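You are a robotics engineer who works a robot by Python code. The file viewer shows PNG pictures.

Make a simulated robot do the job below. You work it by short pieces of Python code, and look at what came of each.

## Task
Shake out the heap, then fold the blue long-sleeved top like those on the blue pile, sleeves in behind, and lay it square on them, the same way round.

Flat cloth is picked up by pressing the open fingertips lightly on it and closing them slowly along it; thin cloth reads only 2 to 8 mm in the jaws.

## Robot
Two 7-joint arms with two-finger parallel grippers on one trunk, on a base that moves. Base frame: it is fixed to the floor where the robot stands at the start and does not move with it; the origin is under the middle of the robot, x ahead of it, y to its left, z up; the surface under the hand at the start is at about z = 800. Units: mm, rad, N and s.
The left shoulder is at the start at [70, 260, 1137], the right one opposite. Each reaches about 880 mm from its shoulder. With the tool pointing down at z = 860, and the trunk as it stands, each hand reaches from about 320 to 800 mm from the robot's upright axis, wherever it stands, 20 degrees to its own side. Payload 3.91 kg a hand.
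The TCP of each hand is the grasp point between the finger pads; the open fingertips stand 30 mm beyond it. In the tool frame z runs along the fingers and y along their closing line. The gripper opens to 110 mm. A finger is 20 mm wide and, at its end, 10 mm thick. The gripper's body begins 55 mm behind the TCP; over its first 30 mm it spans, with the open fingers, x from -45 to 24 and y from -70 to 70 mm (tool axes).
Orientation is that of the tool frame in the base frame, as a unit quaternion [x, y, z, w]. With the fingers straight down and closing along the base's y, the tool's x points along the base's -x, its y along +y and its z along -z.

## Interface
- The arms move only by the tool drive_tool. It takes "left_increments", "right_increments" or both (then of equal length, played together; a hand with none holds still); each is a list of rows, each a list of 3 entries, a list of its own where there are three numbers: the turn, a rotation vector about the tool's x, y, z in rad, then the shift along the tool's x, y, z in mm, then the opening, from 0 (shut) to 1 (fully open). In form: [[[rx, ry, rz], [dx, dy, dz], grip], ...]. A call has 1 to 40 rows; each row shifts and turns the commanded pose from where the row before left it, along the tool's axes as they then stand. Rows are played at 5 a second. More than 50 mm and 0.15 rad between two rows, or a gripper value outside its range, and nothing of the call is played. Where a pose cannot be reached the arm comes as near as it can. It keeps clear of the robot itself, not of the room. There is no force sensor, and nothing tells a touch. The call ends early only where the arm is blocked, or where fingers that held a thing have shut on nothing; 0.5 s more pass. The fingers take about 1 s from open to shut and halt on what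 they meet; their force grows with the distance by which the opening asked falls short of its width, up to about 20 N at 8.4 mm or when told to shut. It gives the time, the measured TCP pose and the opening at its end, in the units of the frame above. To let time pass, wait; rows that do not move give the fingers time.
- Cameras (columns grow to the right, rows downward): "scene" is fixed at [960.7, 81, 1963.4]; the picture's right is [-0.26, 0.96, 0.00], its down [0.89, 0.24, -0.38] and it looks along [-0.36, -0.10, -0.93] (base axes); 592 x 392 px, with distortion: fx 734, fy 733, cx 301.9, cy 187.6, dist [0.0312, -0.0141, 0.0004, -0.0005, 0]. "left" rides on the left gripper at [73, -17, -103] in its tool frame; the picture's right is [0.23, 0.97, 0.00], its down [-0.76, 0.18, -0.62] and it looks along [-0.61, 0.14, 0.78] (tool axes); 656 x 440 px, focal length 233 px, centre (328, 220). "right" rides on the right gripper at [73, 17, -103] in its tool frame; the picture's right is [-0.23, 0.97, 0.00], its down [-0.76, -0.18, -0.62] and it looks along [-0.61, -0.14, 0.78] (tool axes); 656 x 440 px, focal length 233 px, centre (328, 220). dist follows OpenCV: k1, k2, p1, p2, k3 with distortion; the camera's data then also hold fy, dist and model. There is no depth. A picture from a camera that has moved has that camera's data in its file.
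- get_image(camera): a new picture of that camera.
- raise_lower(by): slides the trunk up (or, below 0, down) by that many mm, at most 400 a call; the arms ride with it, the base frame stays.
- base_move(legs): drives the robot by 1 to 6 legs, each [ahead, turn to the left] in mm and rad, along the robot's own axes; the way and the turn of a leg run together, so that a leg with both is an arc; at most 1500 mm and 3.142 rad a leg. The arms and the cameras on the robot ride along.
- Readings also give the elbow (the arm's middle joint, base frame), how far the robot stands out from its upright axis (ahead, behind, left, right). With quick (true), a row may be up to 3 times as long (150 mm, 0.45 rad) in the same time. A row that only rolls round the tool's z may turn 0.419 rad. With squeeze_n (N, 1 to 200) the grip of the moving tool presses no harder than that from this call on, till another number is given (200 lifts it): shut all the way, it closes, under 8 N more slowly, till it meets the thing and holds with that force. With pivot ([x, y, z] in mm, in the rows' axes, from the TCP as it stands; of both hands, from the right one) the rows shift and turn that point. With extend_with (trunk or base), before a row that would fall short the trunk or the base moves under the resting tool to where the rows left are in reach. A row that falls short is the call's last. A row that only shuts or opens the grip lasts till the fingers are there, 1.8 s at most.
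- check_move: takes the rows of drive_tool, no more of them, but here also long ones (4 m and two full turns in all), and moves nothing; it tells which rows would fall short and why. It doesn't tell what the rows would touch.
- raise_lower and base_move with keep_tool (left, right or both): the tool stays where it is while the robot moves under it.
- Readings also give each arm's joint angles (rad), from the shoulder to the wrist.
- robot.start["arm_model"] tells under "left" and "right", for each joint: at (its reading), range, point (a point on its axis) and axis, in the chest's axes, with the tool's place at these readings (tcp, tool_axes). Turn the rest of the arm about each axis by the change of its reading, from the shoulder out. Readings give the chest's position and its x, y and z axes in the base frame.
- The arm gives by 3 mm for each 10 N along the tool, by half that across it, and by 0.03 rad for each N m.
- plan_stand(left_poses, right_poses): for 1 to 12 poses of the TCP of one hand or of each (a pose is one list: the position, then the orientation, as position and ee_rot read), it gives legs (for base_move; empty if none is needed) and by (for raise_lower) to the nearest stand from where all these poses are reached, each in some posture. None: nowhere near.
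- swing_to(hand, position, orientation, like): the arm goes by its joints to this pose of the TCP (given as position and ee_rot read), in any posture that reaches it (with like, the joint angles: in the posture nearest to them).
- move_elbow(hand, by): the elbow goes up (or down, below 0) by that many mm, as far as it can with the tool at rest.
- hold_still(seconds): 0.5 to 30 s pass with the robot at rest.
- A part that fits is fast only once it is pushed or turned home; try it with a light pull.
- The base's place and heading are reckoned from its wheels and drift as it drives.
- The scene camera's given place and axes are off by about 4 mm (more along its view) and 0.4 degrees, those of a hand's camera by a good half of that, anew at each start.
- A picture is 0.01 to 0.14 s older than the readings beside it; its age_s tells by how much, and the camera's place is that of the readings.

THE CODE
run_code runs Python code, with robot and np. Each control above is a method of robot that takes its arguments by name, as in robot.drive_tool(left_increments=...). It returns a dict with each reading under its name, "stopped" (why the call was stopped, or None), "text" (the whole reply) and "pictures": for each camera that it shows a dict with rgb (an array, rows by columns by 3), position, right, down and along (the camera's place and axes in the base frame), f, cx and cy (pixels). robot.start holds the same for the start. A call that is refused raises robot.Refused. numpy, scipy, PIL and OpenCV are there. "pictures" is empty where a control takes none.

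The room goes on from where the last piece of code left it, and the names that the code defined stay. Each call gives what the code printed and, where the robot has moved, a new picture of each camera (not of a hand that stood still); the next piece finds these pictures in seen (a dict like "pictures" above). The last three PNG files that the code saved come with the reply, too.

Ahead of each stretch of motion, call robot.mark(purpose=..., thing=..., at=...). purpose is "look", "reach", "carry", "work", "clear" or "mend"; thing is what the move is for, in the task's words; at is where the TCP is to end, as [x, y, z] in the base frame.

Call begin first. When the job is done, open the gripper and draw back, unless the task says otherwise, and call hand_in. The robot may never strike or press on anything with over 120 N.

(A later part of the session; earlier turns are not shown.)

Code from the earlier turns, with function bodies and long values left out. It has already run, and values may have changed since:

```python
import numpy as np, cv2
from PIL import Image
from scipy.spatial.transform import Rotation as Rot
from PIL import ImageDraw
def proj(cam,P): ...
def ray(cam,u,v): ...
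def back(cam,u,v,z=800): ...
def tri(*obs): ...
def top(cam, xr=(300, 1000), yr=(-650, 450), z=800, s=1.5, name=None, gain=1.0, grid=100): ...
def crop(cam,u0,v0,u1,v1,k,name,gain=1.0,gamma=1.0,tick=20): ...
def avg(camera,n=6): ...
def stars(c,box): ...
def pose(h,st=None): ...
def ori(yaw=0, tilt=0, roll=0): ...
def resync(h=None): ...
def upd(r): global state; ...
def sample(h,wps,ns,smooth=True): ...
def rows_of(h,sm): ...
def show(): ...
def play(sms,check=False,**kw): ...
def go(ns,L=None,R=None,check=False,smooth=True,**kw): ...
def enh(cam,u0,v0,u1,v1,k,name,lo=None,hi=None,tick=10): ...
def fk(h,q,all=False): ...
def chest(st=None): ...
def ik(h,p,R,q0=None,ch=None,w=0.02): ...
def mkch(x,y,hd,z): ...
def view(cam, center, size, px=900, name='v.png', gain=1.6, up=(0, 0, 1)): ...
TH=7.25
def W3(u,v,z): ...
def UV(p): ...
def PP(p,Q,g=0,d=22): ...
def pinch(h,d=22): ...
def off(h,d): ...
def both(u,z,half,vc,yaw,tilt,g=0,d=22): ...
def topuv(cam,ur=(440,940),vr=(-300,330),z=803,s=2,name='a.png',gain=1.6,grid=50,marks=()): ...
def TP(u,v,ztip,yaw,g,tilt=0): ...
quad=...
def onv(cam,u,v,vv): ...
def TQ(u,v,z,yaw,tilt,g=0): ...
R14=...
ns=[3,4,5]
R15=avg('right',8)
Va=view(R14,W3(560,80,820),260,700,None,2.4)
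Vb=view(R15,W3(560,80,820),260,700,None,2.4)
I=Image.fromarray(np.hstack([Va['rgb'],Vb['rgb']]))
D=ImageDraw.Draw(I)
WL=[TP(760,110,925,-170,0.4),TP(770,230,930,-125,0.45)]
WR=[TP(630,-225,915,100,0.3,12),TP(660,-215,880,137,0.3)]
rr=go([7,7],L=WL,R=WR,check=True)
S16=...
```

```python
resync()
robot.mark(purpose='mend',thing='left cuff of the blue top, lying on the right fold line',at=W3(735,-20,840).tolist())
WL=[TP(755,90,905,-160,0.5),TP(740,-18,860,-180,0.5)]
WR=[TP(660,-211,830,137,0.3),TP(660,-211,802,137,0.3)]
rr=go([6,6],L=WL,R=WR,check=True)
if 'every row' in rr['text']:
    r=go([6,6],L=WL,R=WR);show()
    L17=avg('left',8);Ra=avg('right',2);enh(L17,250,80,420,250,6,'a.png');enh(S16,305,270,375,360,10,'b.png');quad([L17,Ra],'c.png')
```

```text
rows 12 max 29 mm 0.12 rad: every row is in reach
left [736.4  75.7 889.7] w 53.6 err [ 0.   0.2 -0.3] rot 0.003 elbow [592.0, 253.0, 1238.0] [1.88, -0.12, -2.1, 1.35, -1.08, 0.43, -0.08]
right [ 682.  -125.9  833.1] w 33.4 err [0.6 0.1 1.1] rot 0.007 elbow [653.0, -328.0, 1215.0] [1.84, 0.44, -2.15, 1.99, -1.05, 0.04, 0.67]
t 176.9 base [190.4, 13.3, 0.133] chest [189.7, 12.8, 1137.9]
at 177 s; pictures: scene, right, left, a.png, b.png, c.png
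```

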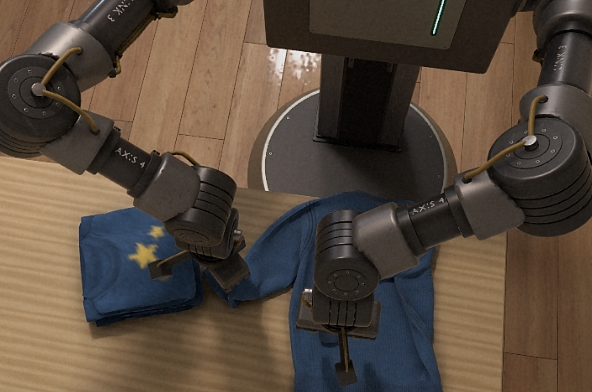

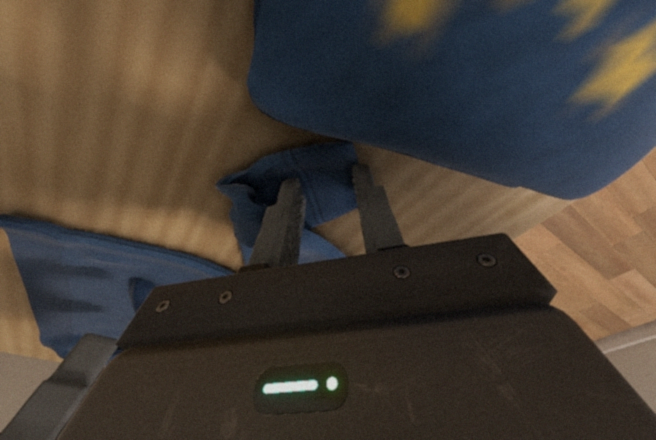

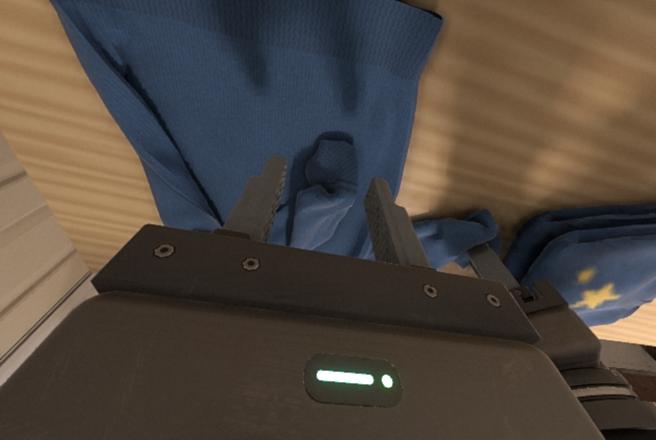

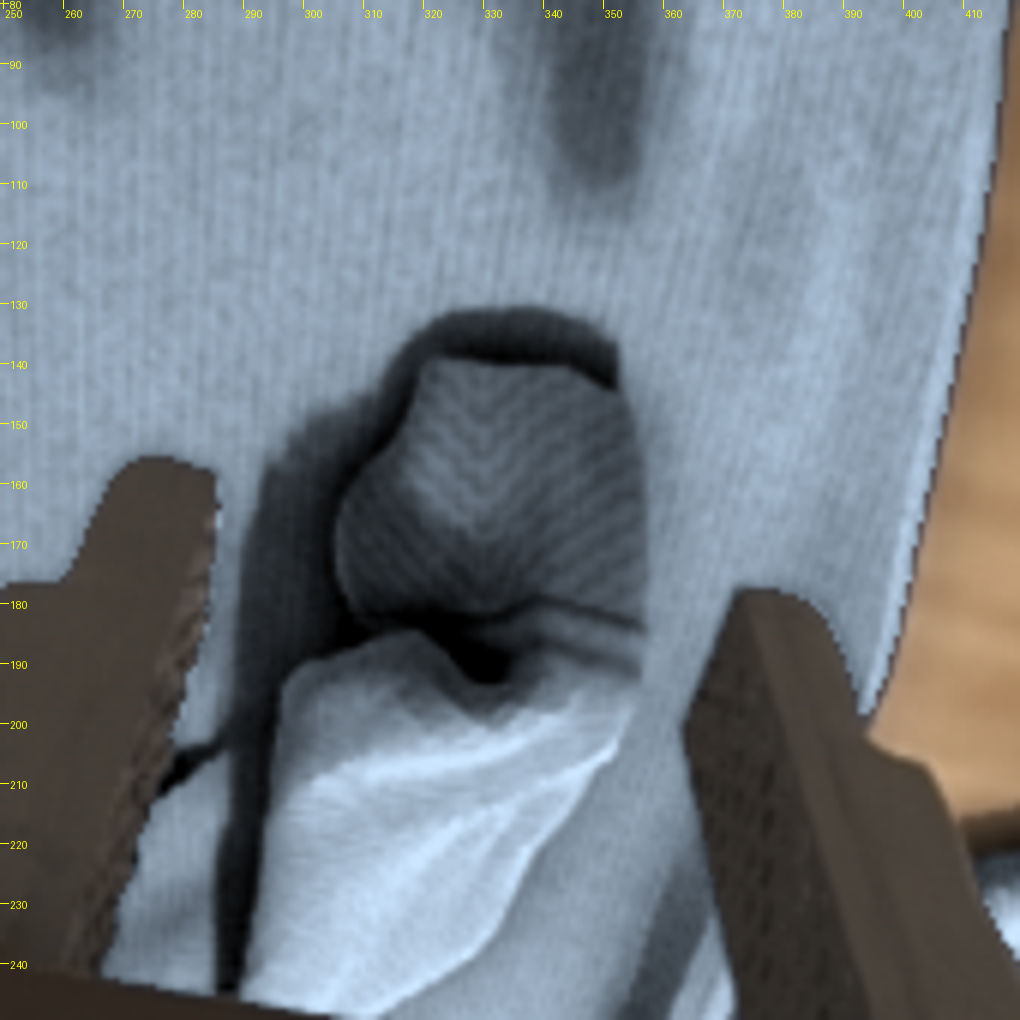

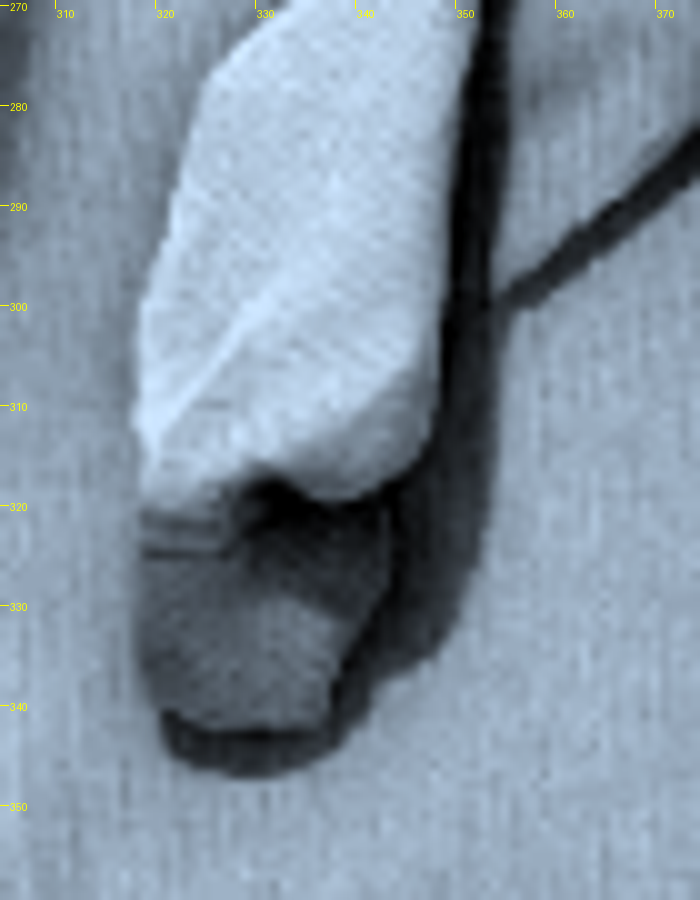

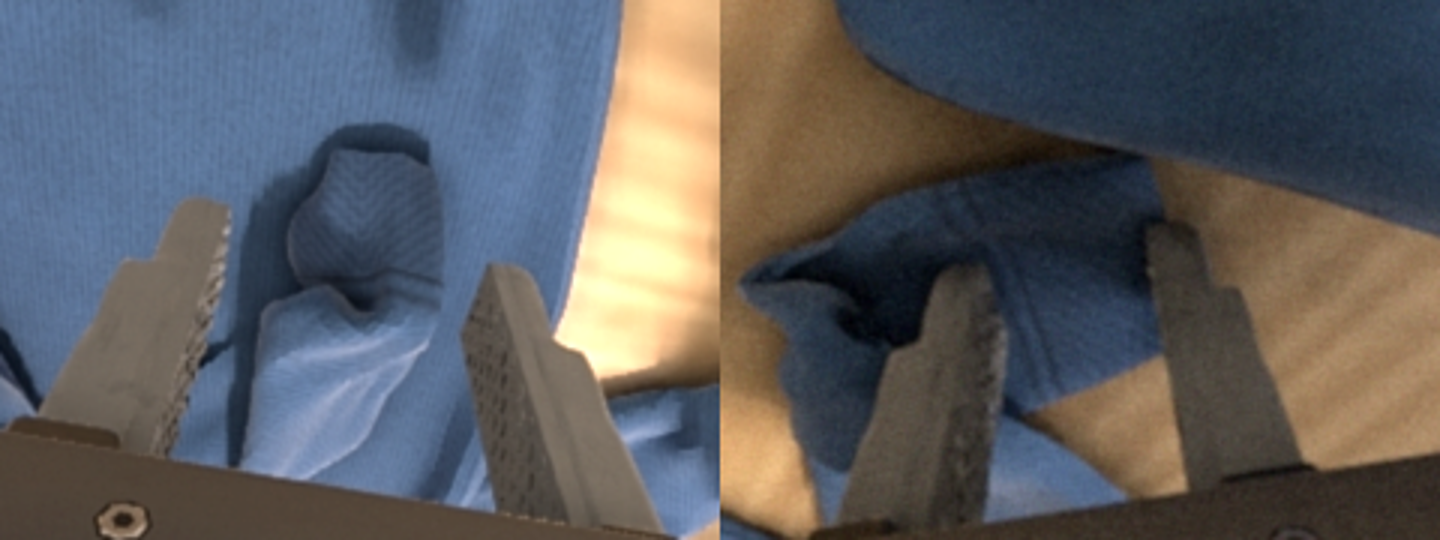

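```python
print(UV(back(L17,332,162,815)),UV(back(L17,357,170,808)),UV(back(L17,305,170,820)),UV(tri((L17,356,185),(S16,318.5,324.5))[0]),UV(tri((L17,320,139),(S16,337.5,341.5))[0]))
cu=UV(back(L17,332,162,815))
r=go([4],L=[TP(cu[0],cu[1],807,-180,0.46)])
r=go([5,1],L=[(None,None,0)]*2,R=[(None,None,0)]*2);show()
r=go([3],L=[TP(cu[0]+4,cu[1]+10,835,-180,0)]);show()
Lb=avg('left',3);Rb=avg('right',2);quad([Lb,Rb],'c.png')
```

```text
[735.3 -21.8 815. ] [729.9 -45.5 808. ] [725.8  -1.5 820. ] [727.4 -45.8 827.3] [742.1 -12.1 785.4]
left [731.9  71.3 837.1] w 4.6 err [-0.2  0.1  0.1] rot 0.005 elbow [599.0, 247.0, 1201.0] [1.78, -0.14, -2.13, 1.32, -1.04, 0.35, -0.08]
right [ 681.9 -126.   833.3] w 3.8 err [0.5 0.  1.3] rot 0.008 elbow [653.0, -328.0, 1215.0] [1.84, 0.44, -2.15, 1.99, -1.05, 0.03, 0.67]
t 190.6 base [190.4, 13.3, 0.133] chest [189.8, 12.7, 1137.8]
left [734.3  81.9 865.5] w 4.6 err [-0.5  0.3  0.5] rot 0.005 elbow [596.0, 259.0, 1221.0] [1.84, -0.11, -2.11, 1.36, -1.06, 0.38, -0.09]
right [ 681.9 -126.   833.2] w 3.8 err [0.5 0.  1.2] rot 0.008 elbow [653.0, -328.0, 1215.0] [1.84, 0.44, -2.15, 1.99, -1.05, 0.03, 0.67]
t 191.7 base [190.4, 13.3, 0.133] chest [189.8, 12.7, 1137.8]
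at 192 s; pictures: scene, right, left, c.png
```

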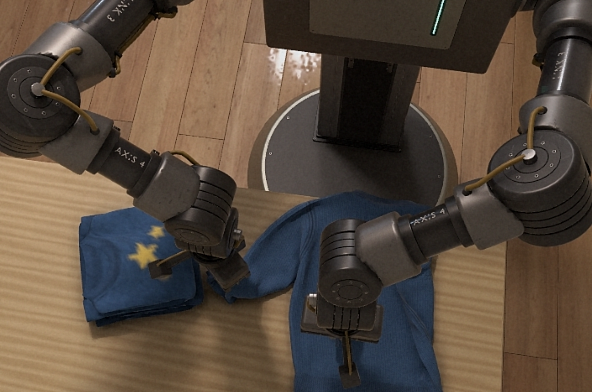

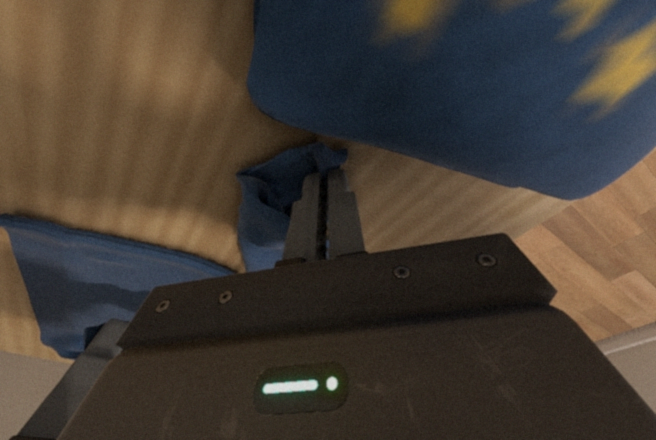

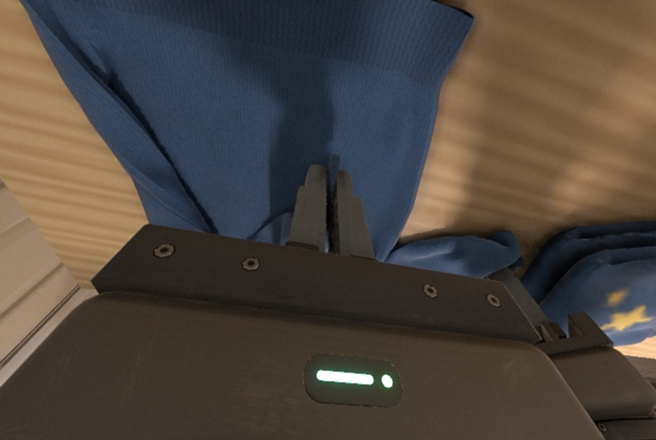

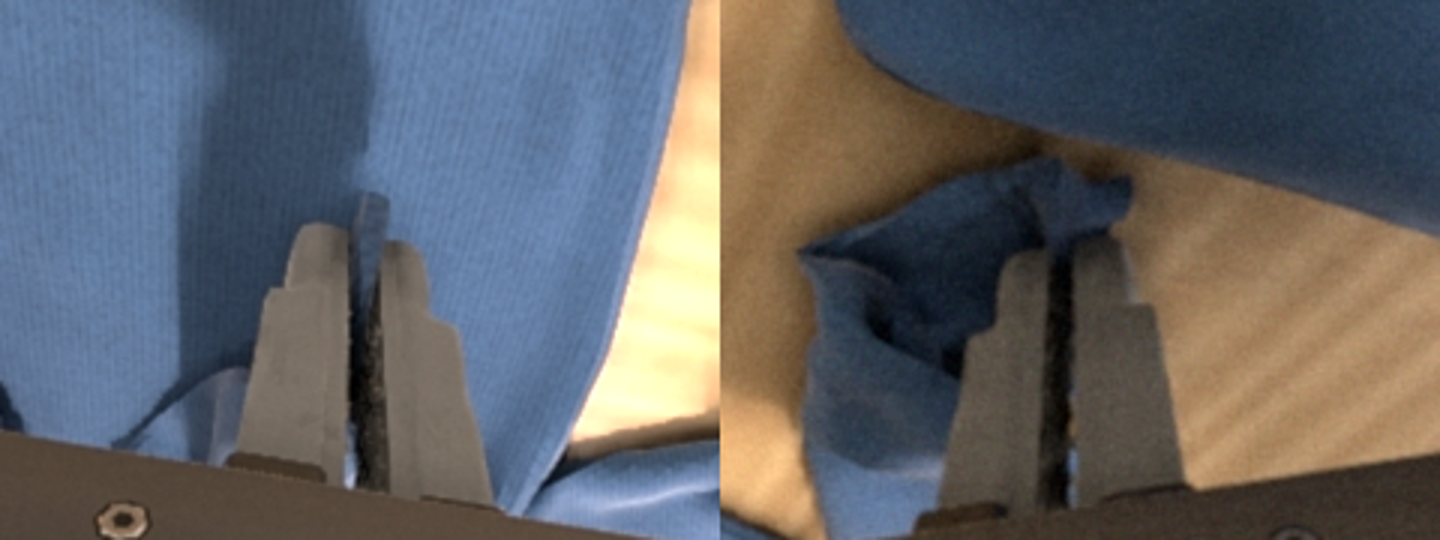

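```python
WL=[TP(748,28,860,-185,0),TP(764,52,835,-190,0),TP(768,50,810,-190,0),TP(768,50,811,-190,0.3),TP(772,56,885,-185,0.35)]
r=go([3,3,3,3,3],L=WL)
robot.mark(purpose='work',thing='fold the right sleeve of the blue top in behind',at=W3(630,115,915).tolist())
WL=[TP(790,190,920,-160,0.4),TP(800,300,930,-135,0.45),TP(800,330,930,-120,0.45),TP(800,330,930,-120,0.45)]
WR=[TP(655,-195,900,175,0),TP(642,-115,975,215,0),TP(633,15,965,250,0),TP(630,105,890,272,0)]
ns=[7,6,5,5]
rr=go(ns,L=WL,R=WR,check=True)
if 'every row' in rr['text']:
    r=go(ns,L=WL,R=WR);show()
    S18=avg('scene',4);R18=avg('right',6);topuv(S18,vr=(-300,330),s=2,z=808);topuv(R18,vr=(-200,250),s=2,z=810,name='b.png',gain=2.3)
```

```text
rows 23 max 29 mm 0.13 rad: every row is in reach
left [752.3 429.2 960. ] w 50.5 err [0.3 0.9 0. ] rot 0.006 elbow [519.0, 484.0, 1268.0] [2.02, 0.52, -2.22, 1.33, -1.26, 0.47, 0.24]
right [611.3 183.6 919.8] w 3.4 err [-0.4 -0.1 -0.2] rot 0.002 elbow [579.0, -39.0, 1289.0] [2.07, -0.36, -2.07, 1.52, -0.91, 0.49, -1.25]
t 205.6 base [190.4, 13.3, 0.133] chest [190.0, 12.8, 1138.3]
at 206 s; pictures: scene, right, left, a.png, b.png
```

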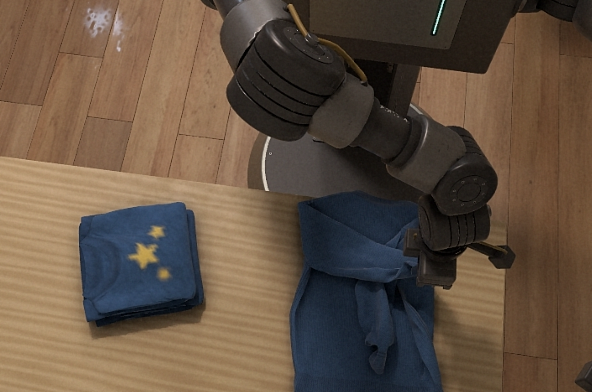

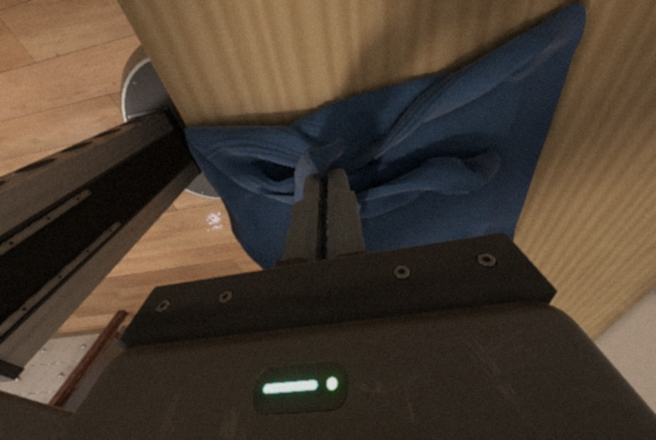

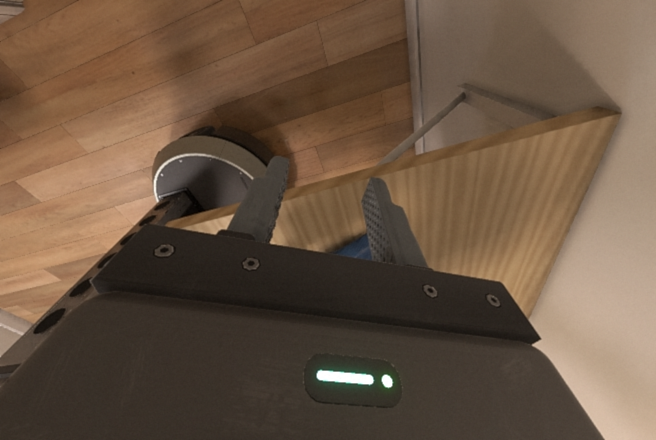

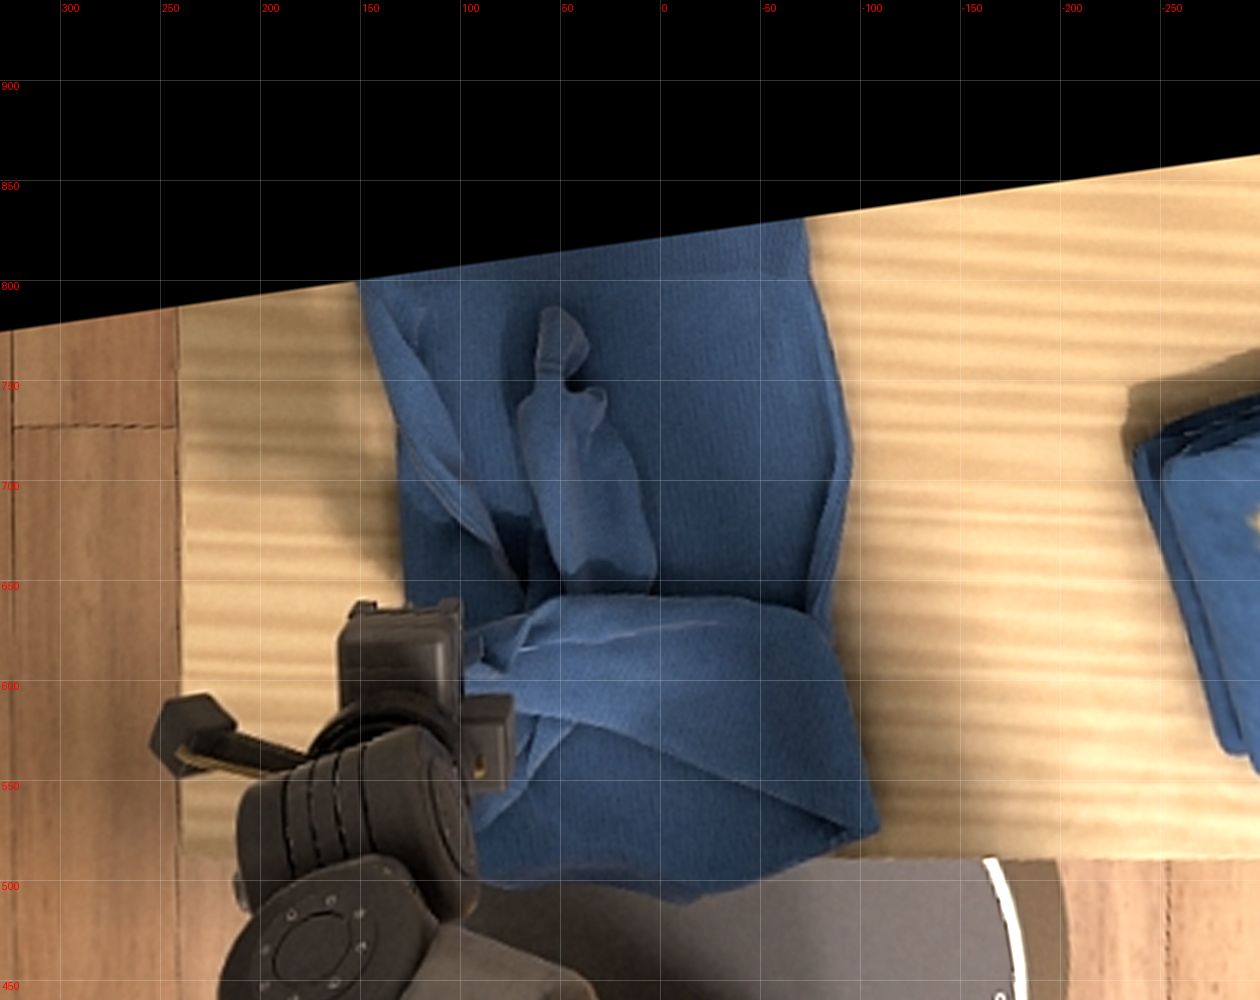

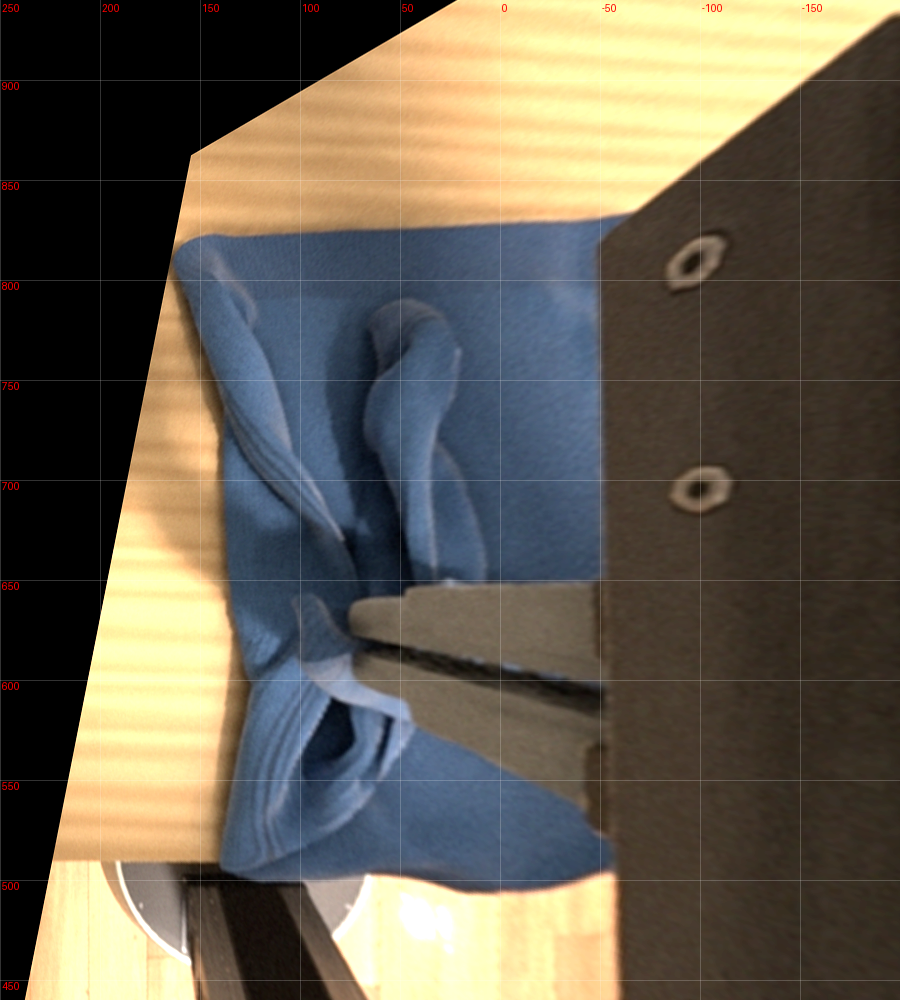

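```python
WR=[TP(690,155,872,262,0)]
rr=go([6],R=WR,check=True)
if 'every row' in rr['text']:
    r=go([6],R=WR);show()
    S18=avg('scene',4);topuv(S18,vr=(-300,330),s=2,z=808)
```

```text
rows 6 max 18 mm 0.04 rad: right hand would fall short: row 4, 5, 6 (row 4: joint 2, 5 at its end (1 is at the shoulder); short by 10.0 mm and 0.017 rad; no clear posture reaches the last pose from here; it does with the tool turned by [0.192, 0.175, 0.0] rad about the base axes; with extend_with the robot looks for a place from which the rows are in reach)
at 206 s; pictures: scene
```

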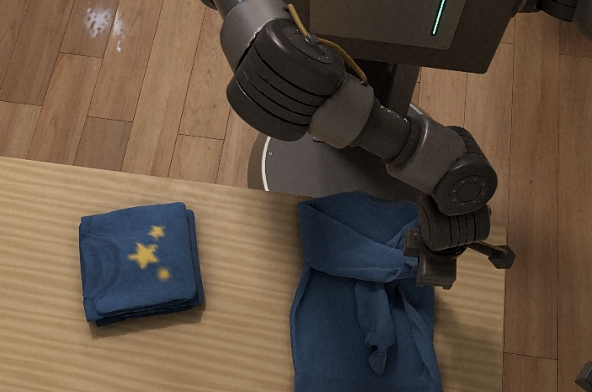

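```python
def lean(Q,dirdeg,ang):
    a=np.radians(TH+dirdeg); return Rot.from_rotvec(np.radians(ang)*np.array([np.sin(a),-np.cos(a),0]))*Q
def TL(u,v,z,yaw,d,ang,g=0):
    Q=lean(ori(TH+yaw),d,ang); return (W3(u,v,z)-Q.apply([0,0,30]),Q,g)
print(lean(ori(0),-TH,30).apply([0,0,1]))
WR=[TL(690,155,872,262,50,25)]
rr=go([6],R=WR,check=True)
if 'every row' in rr['text']:
    r=go([6],R=WR);show()
    S18=avg('scene',4);topuv(S18,vr=(-300,330),s=2,z=808)
```

```text
[ 0.5  0.  -0.9]
rows 6 max 15 mm 0.10 rad: every row is in reach
left [752.5 429.2 960. ] w 50.5 err [0.5 0.9 0. ] rot 0.006 elbow [519.0, 484.0, 1268.0] [2.02, 0.52, -2.22, 1.33, -1.26, 0.47, 0.24]
right [658.2 230.  899.2] w 3.4 err [ 0.1 -0.2  0. ] rot 0.003 elbow [613.0, -70.0, 1254.0] [1.94, -0.26, -2.06, 1.6, -0.74, -0.03, -1.09]
t 207.9 base [190.4, 13.3, 0.133] chest [190.2, 12.9, 1138.1]
at 208 s; pictures: scene, right, a.png
```

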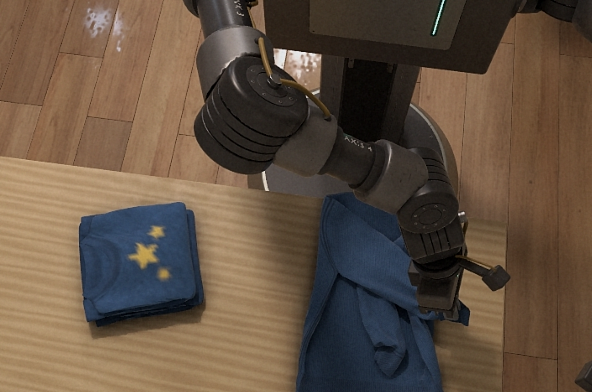

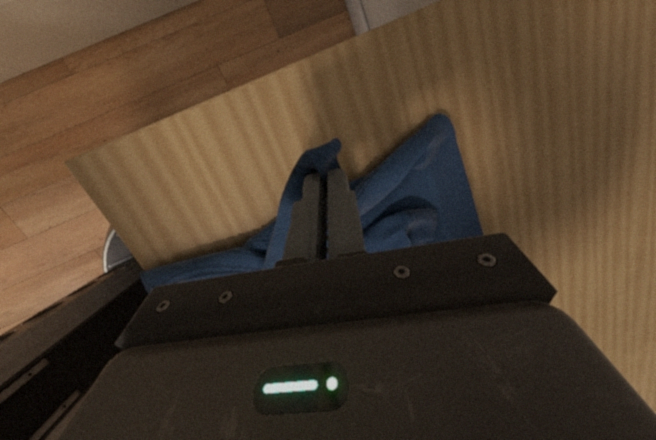

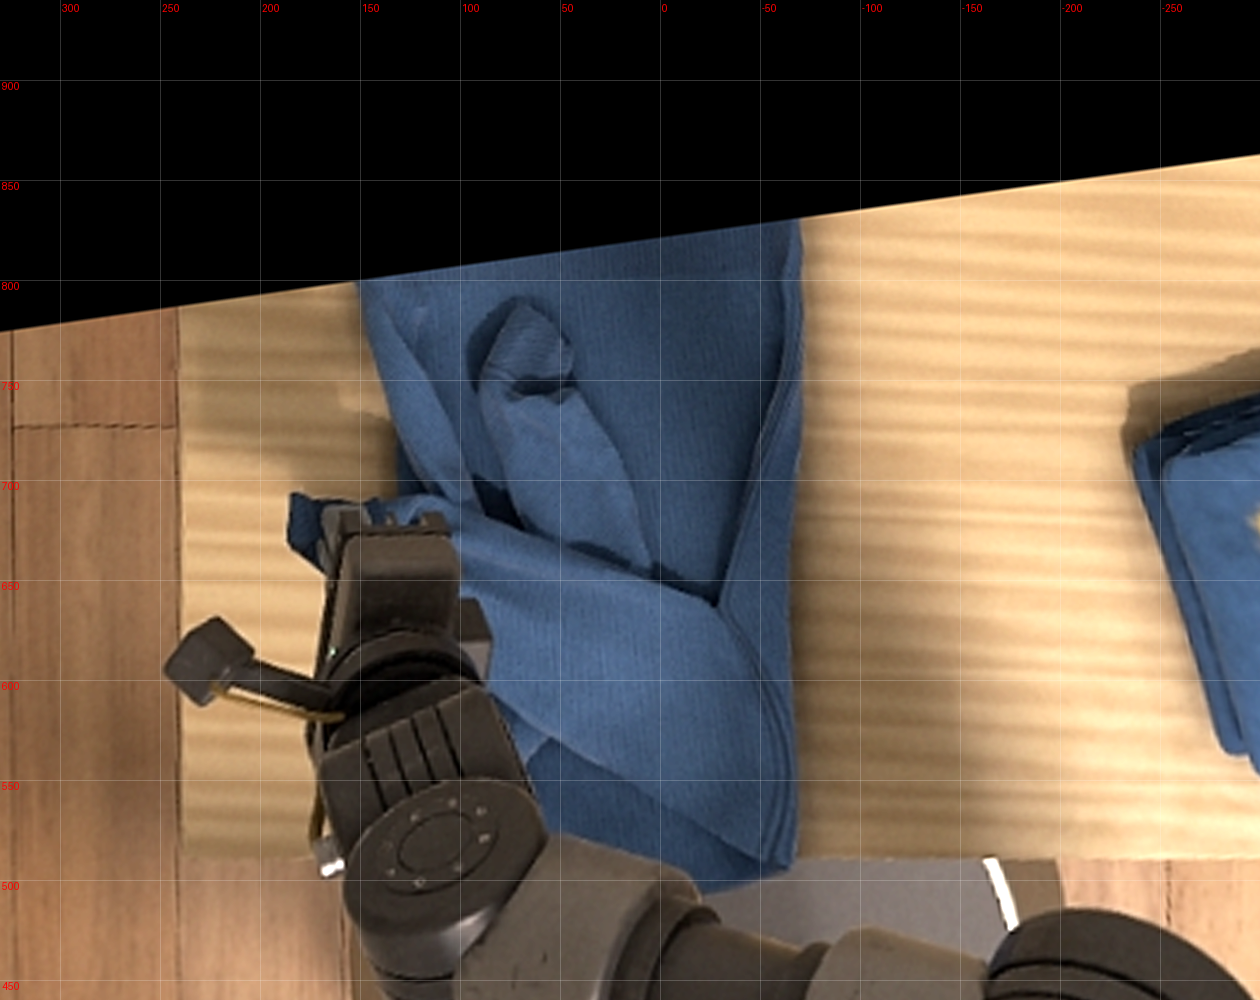

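```python
WR=[TL(704,192,868,262,50,32)]
rr=go([4],R=WR,check=True)
if 'every row' in rr['text']:
    r=go([4],R=WR);show()
    S18=avg('scene',4);topuv(S18,vr=(-300,330),s=2,z=808)
```

```text
rows 4 max 12 mm 0.04 rad: every row is in reach
left [752.3 429.3 959.9] w 50.5 err [ 0.3  1.  -0.1] rot 0.006 elbow [518.0, 484.0, 1268.0] [2.02, 0.52, -2.22, 1.33, -1.26, 0.47, 0.24]
right [665.2 266.7 893.5] w 3.4 err [-0.3  0.8  0.1] rot 0.006 elbow [617.0, -61.0, 1224.9] [1.86, -0.28, -2.01, 1.52, -0.74, -0.16, -1.16]
t 209.2 base [190.4, 13.3, 0.133] chest [190.1, 12.9, 1137.0]
at 210 s; pictures: scene, right, a.png
```

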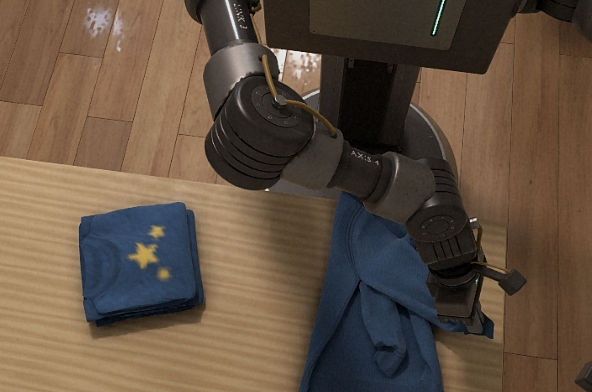

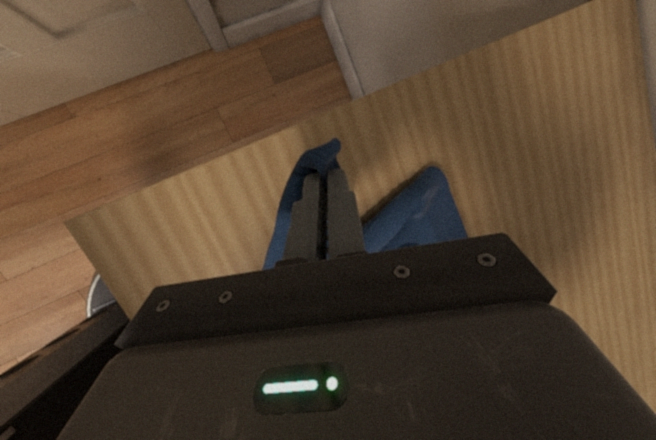

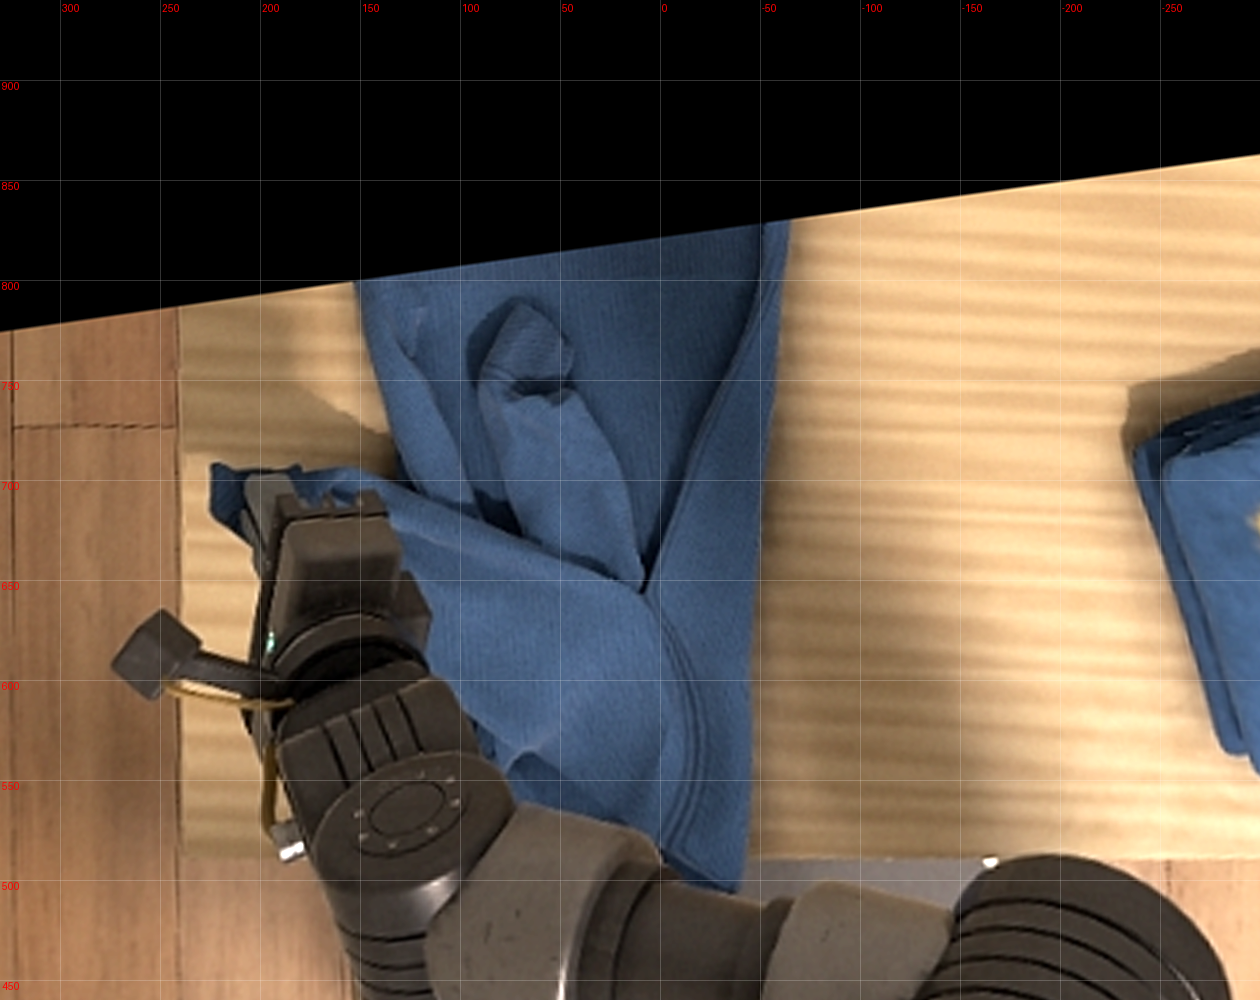

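```python
WR=[TL(680,150,893,285,50,22),TL(635,78,885,308,50,12),TL(604,26,845,325,50,5),TL(598,16,826,327,50,3)]
ns=[5,5,4,3]
rr=go(ns,R=WR,check=True)
if 'every row' in rr['text']:
    robot.mark(purpose='work',thing='fold the right cuff of the blue top back in',at=WR[-1][0].tolist())
    r=go(ns,R=WR);show()
    S18=avg('scene',4);R18=avg('right',6);topuv(S18,vr=(-300,330),s=2,z=808);topuv(R18,vr=(-100,250),s=2,z=815,name='b.png',gain=2.3)
```

```text
rows 17 max 20 mm 0.11 rad: every row is in reach
left [752.3 429.3 960. ] w 50.5 err [0.3 1.  0. ] rot 0.006 elbow [518.0, 484.0, 1268.0] [2.02, 0.52, -2.22, 1.33, -1.26, 0.47, 0.24]
right [589.8  90.1 855.8] w 3.4 err [-0.6  0.1 -0.2] rot 0.006 elbow [620.0, -101.0, 1272.0] [1.99, -0.18, -2.16, 1.93, -0.8, 0.13, -2.08]
t 217.7 base [190.4, 13.3, 0.133] chest [190.0, 12.9, 1136.9]
at 218 s; pictures: scene, right, a.png, b.png
```

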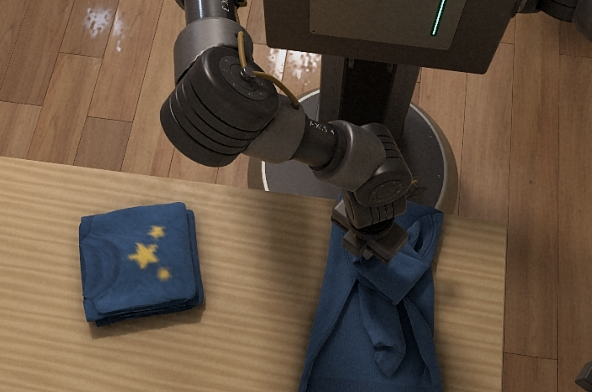

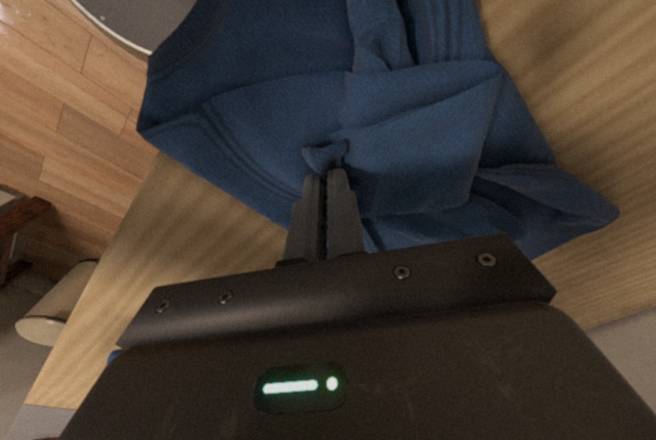

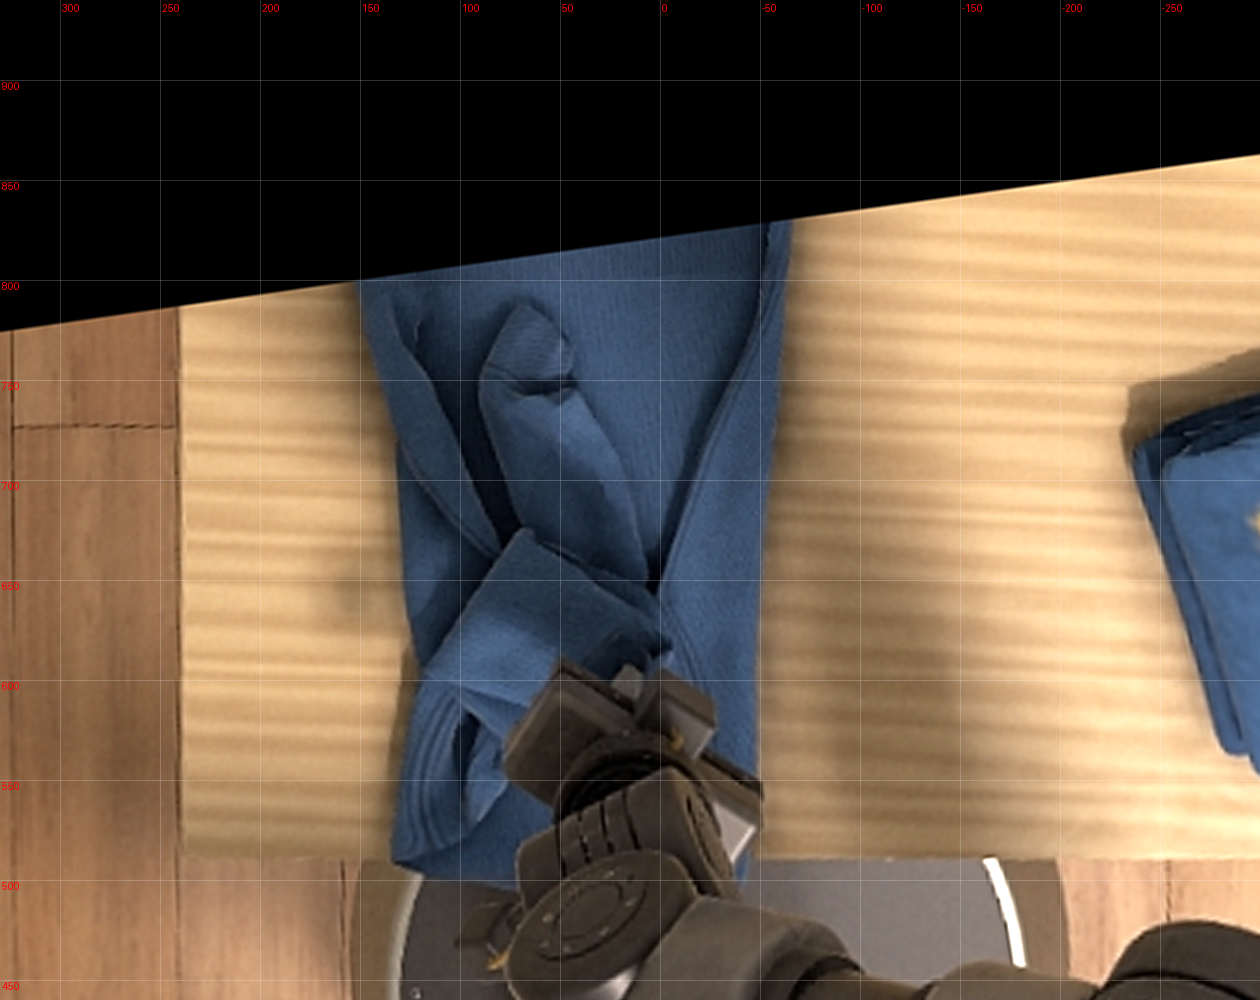

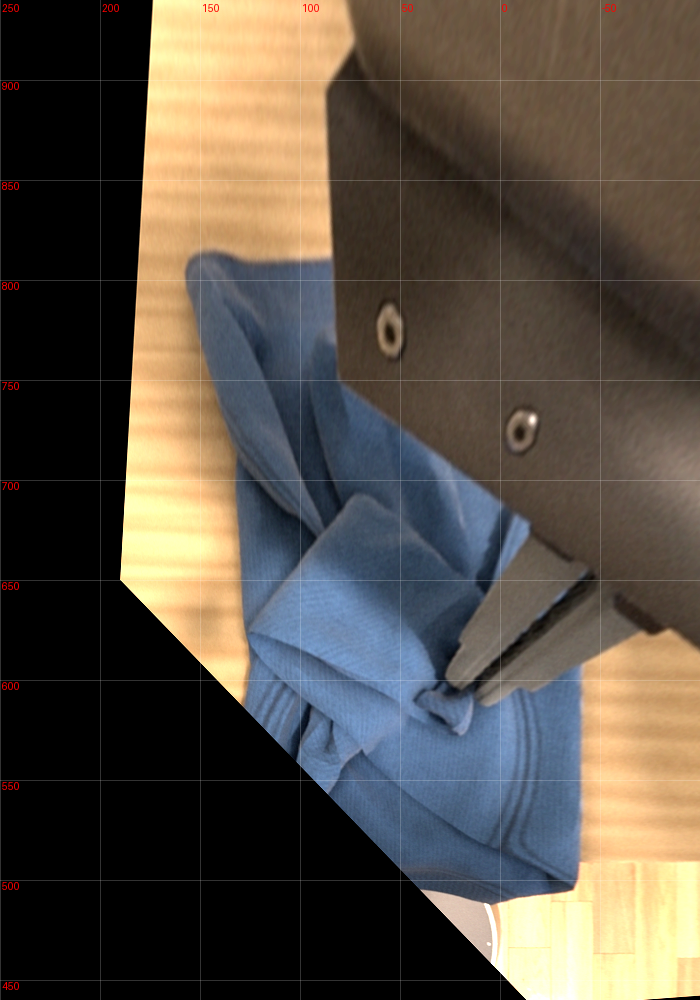

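```python
resync()
robot.mark(purpose='clear',thing='right cuff of the blue top',at=W3(595,10,920).tolist())
WR=[TL(594,10,827,327,50,3,0.25),TL(600,0,890,320,50,3,0.35)]
r=go([3,3],R=WR)
robot.mark(purpose='reach',thing='hem corners of the blue top',at=W3(820,155,832).tolist())
WL=[TP(812,240,910,-180,0.4),TP(815,165,880,-235,0.36)]
WR=[TP(720,-40,905,275,0.36),TP(822,-62,880,235,0.36)]
rr=go([9,9],L=WL,R=WR,check=True)
if 'every row' in rr['text']:
    r=go([9,9],L=WL,R=WR);show()
    S19=avg('scene',4);R19=avg('right',8);L19=avg('left',8)
    topuv(L19,vr=(40,220),ur=(700,880),s=5,z=806,name='a.png',gain=2,grid=20);topuv(R19,vr=(-120,60),ur=(700,880),s=5,z=806,name='b.png',gain=2.5,grid=20);topuv(S19,vr=(-200,250),ur=(440,860),s=2,z=808,name='c.png')
```

```text
rows 18 max 17 mm 0.14 rad: every row is in reach
left [786.9 266.5 909.3] w 41.4 err [-0.8 -0.  -0.7] rot 0.006 elbow [577.0, 372.0, 1250.0] [1.92, 0.19, -2.24, 1.29, -1.08, 0.49, -1.43]
right [824.2  43.2 909.8] w 38.4 err [ 0.9  1.  -0.2] rot 0.008 elbow [641.0, -120.0, 1232.0] [1.88, -0.13, -2.26, 1.01, -1.08, 0.64, -1.35]
t 223.4 base [190.4, 13.3, 0.133] chest [190.2, 12.8, 1138.0]
at 223 s; pictures: scene, right, left, a.png, b.png, c.png
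```

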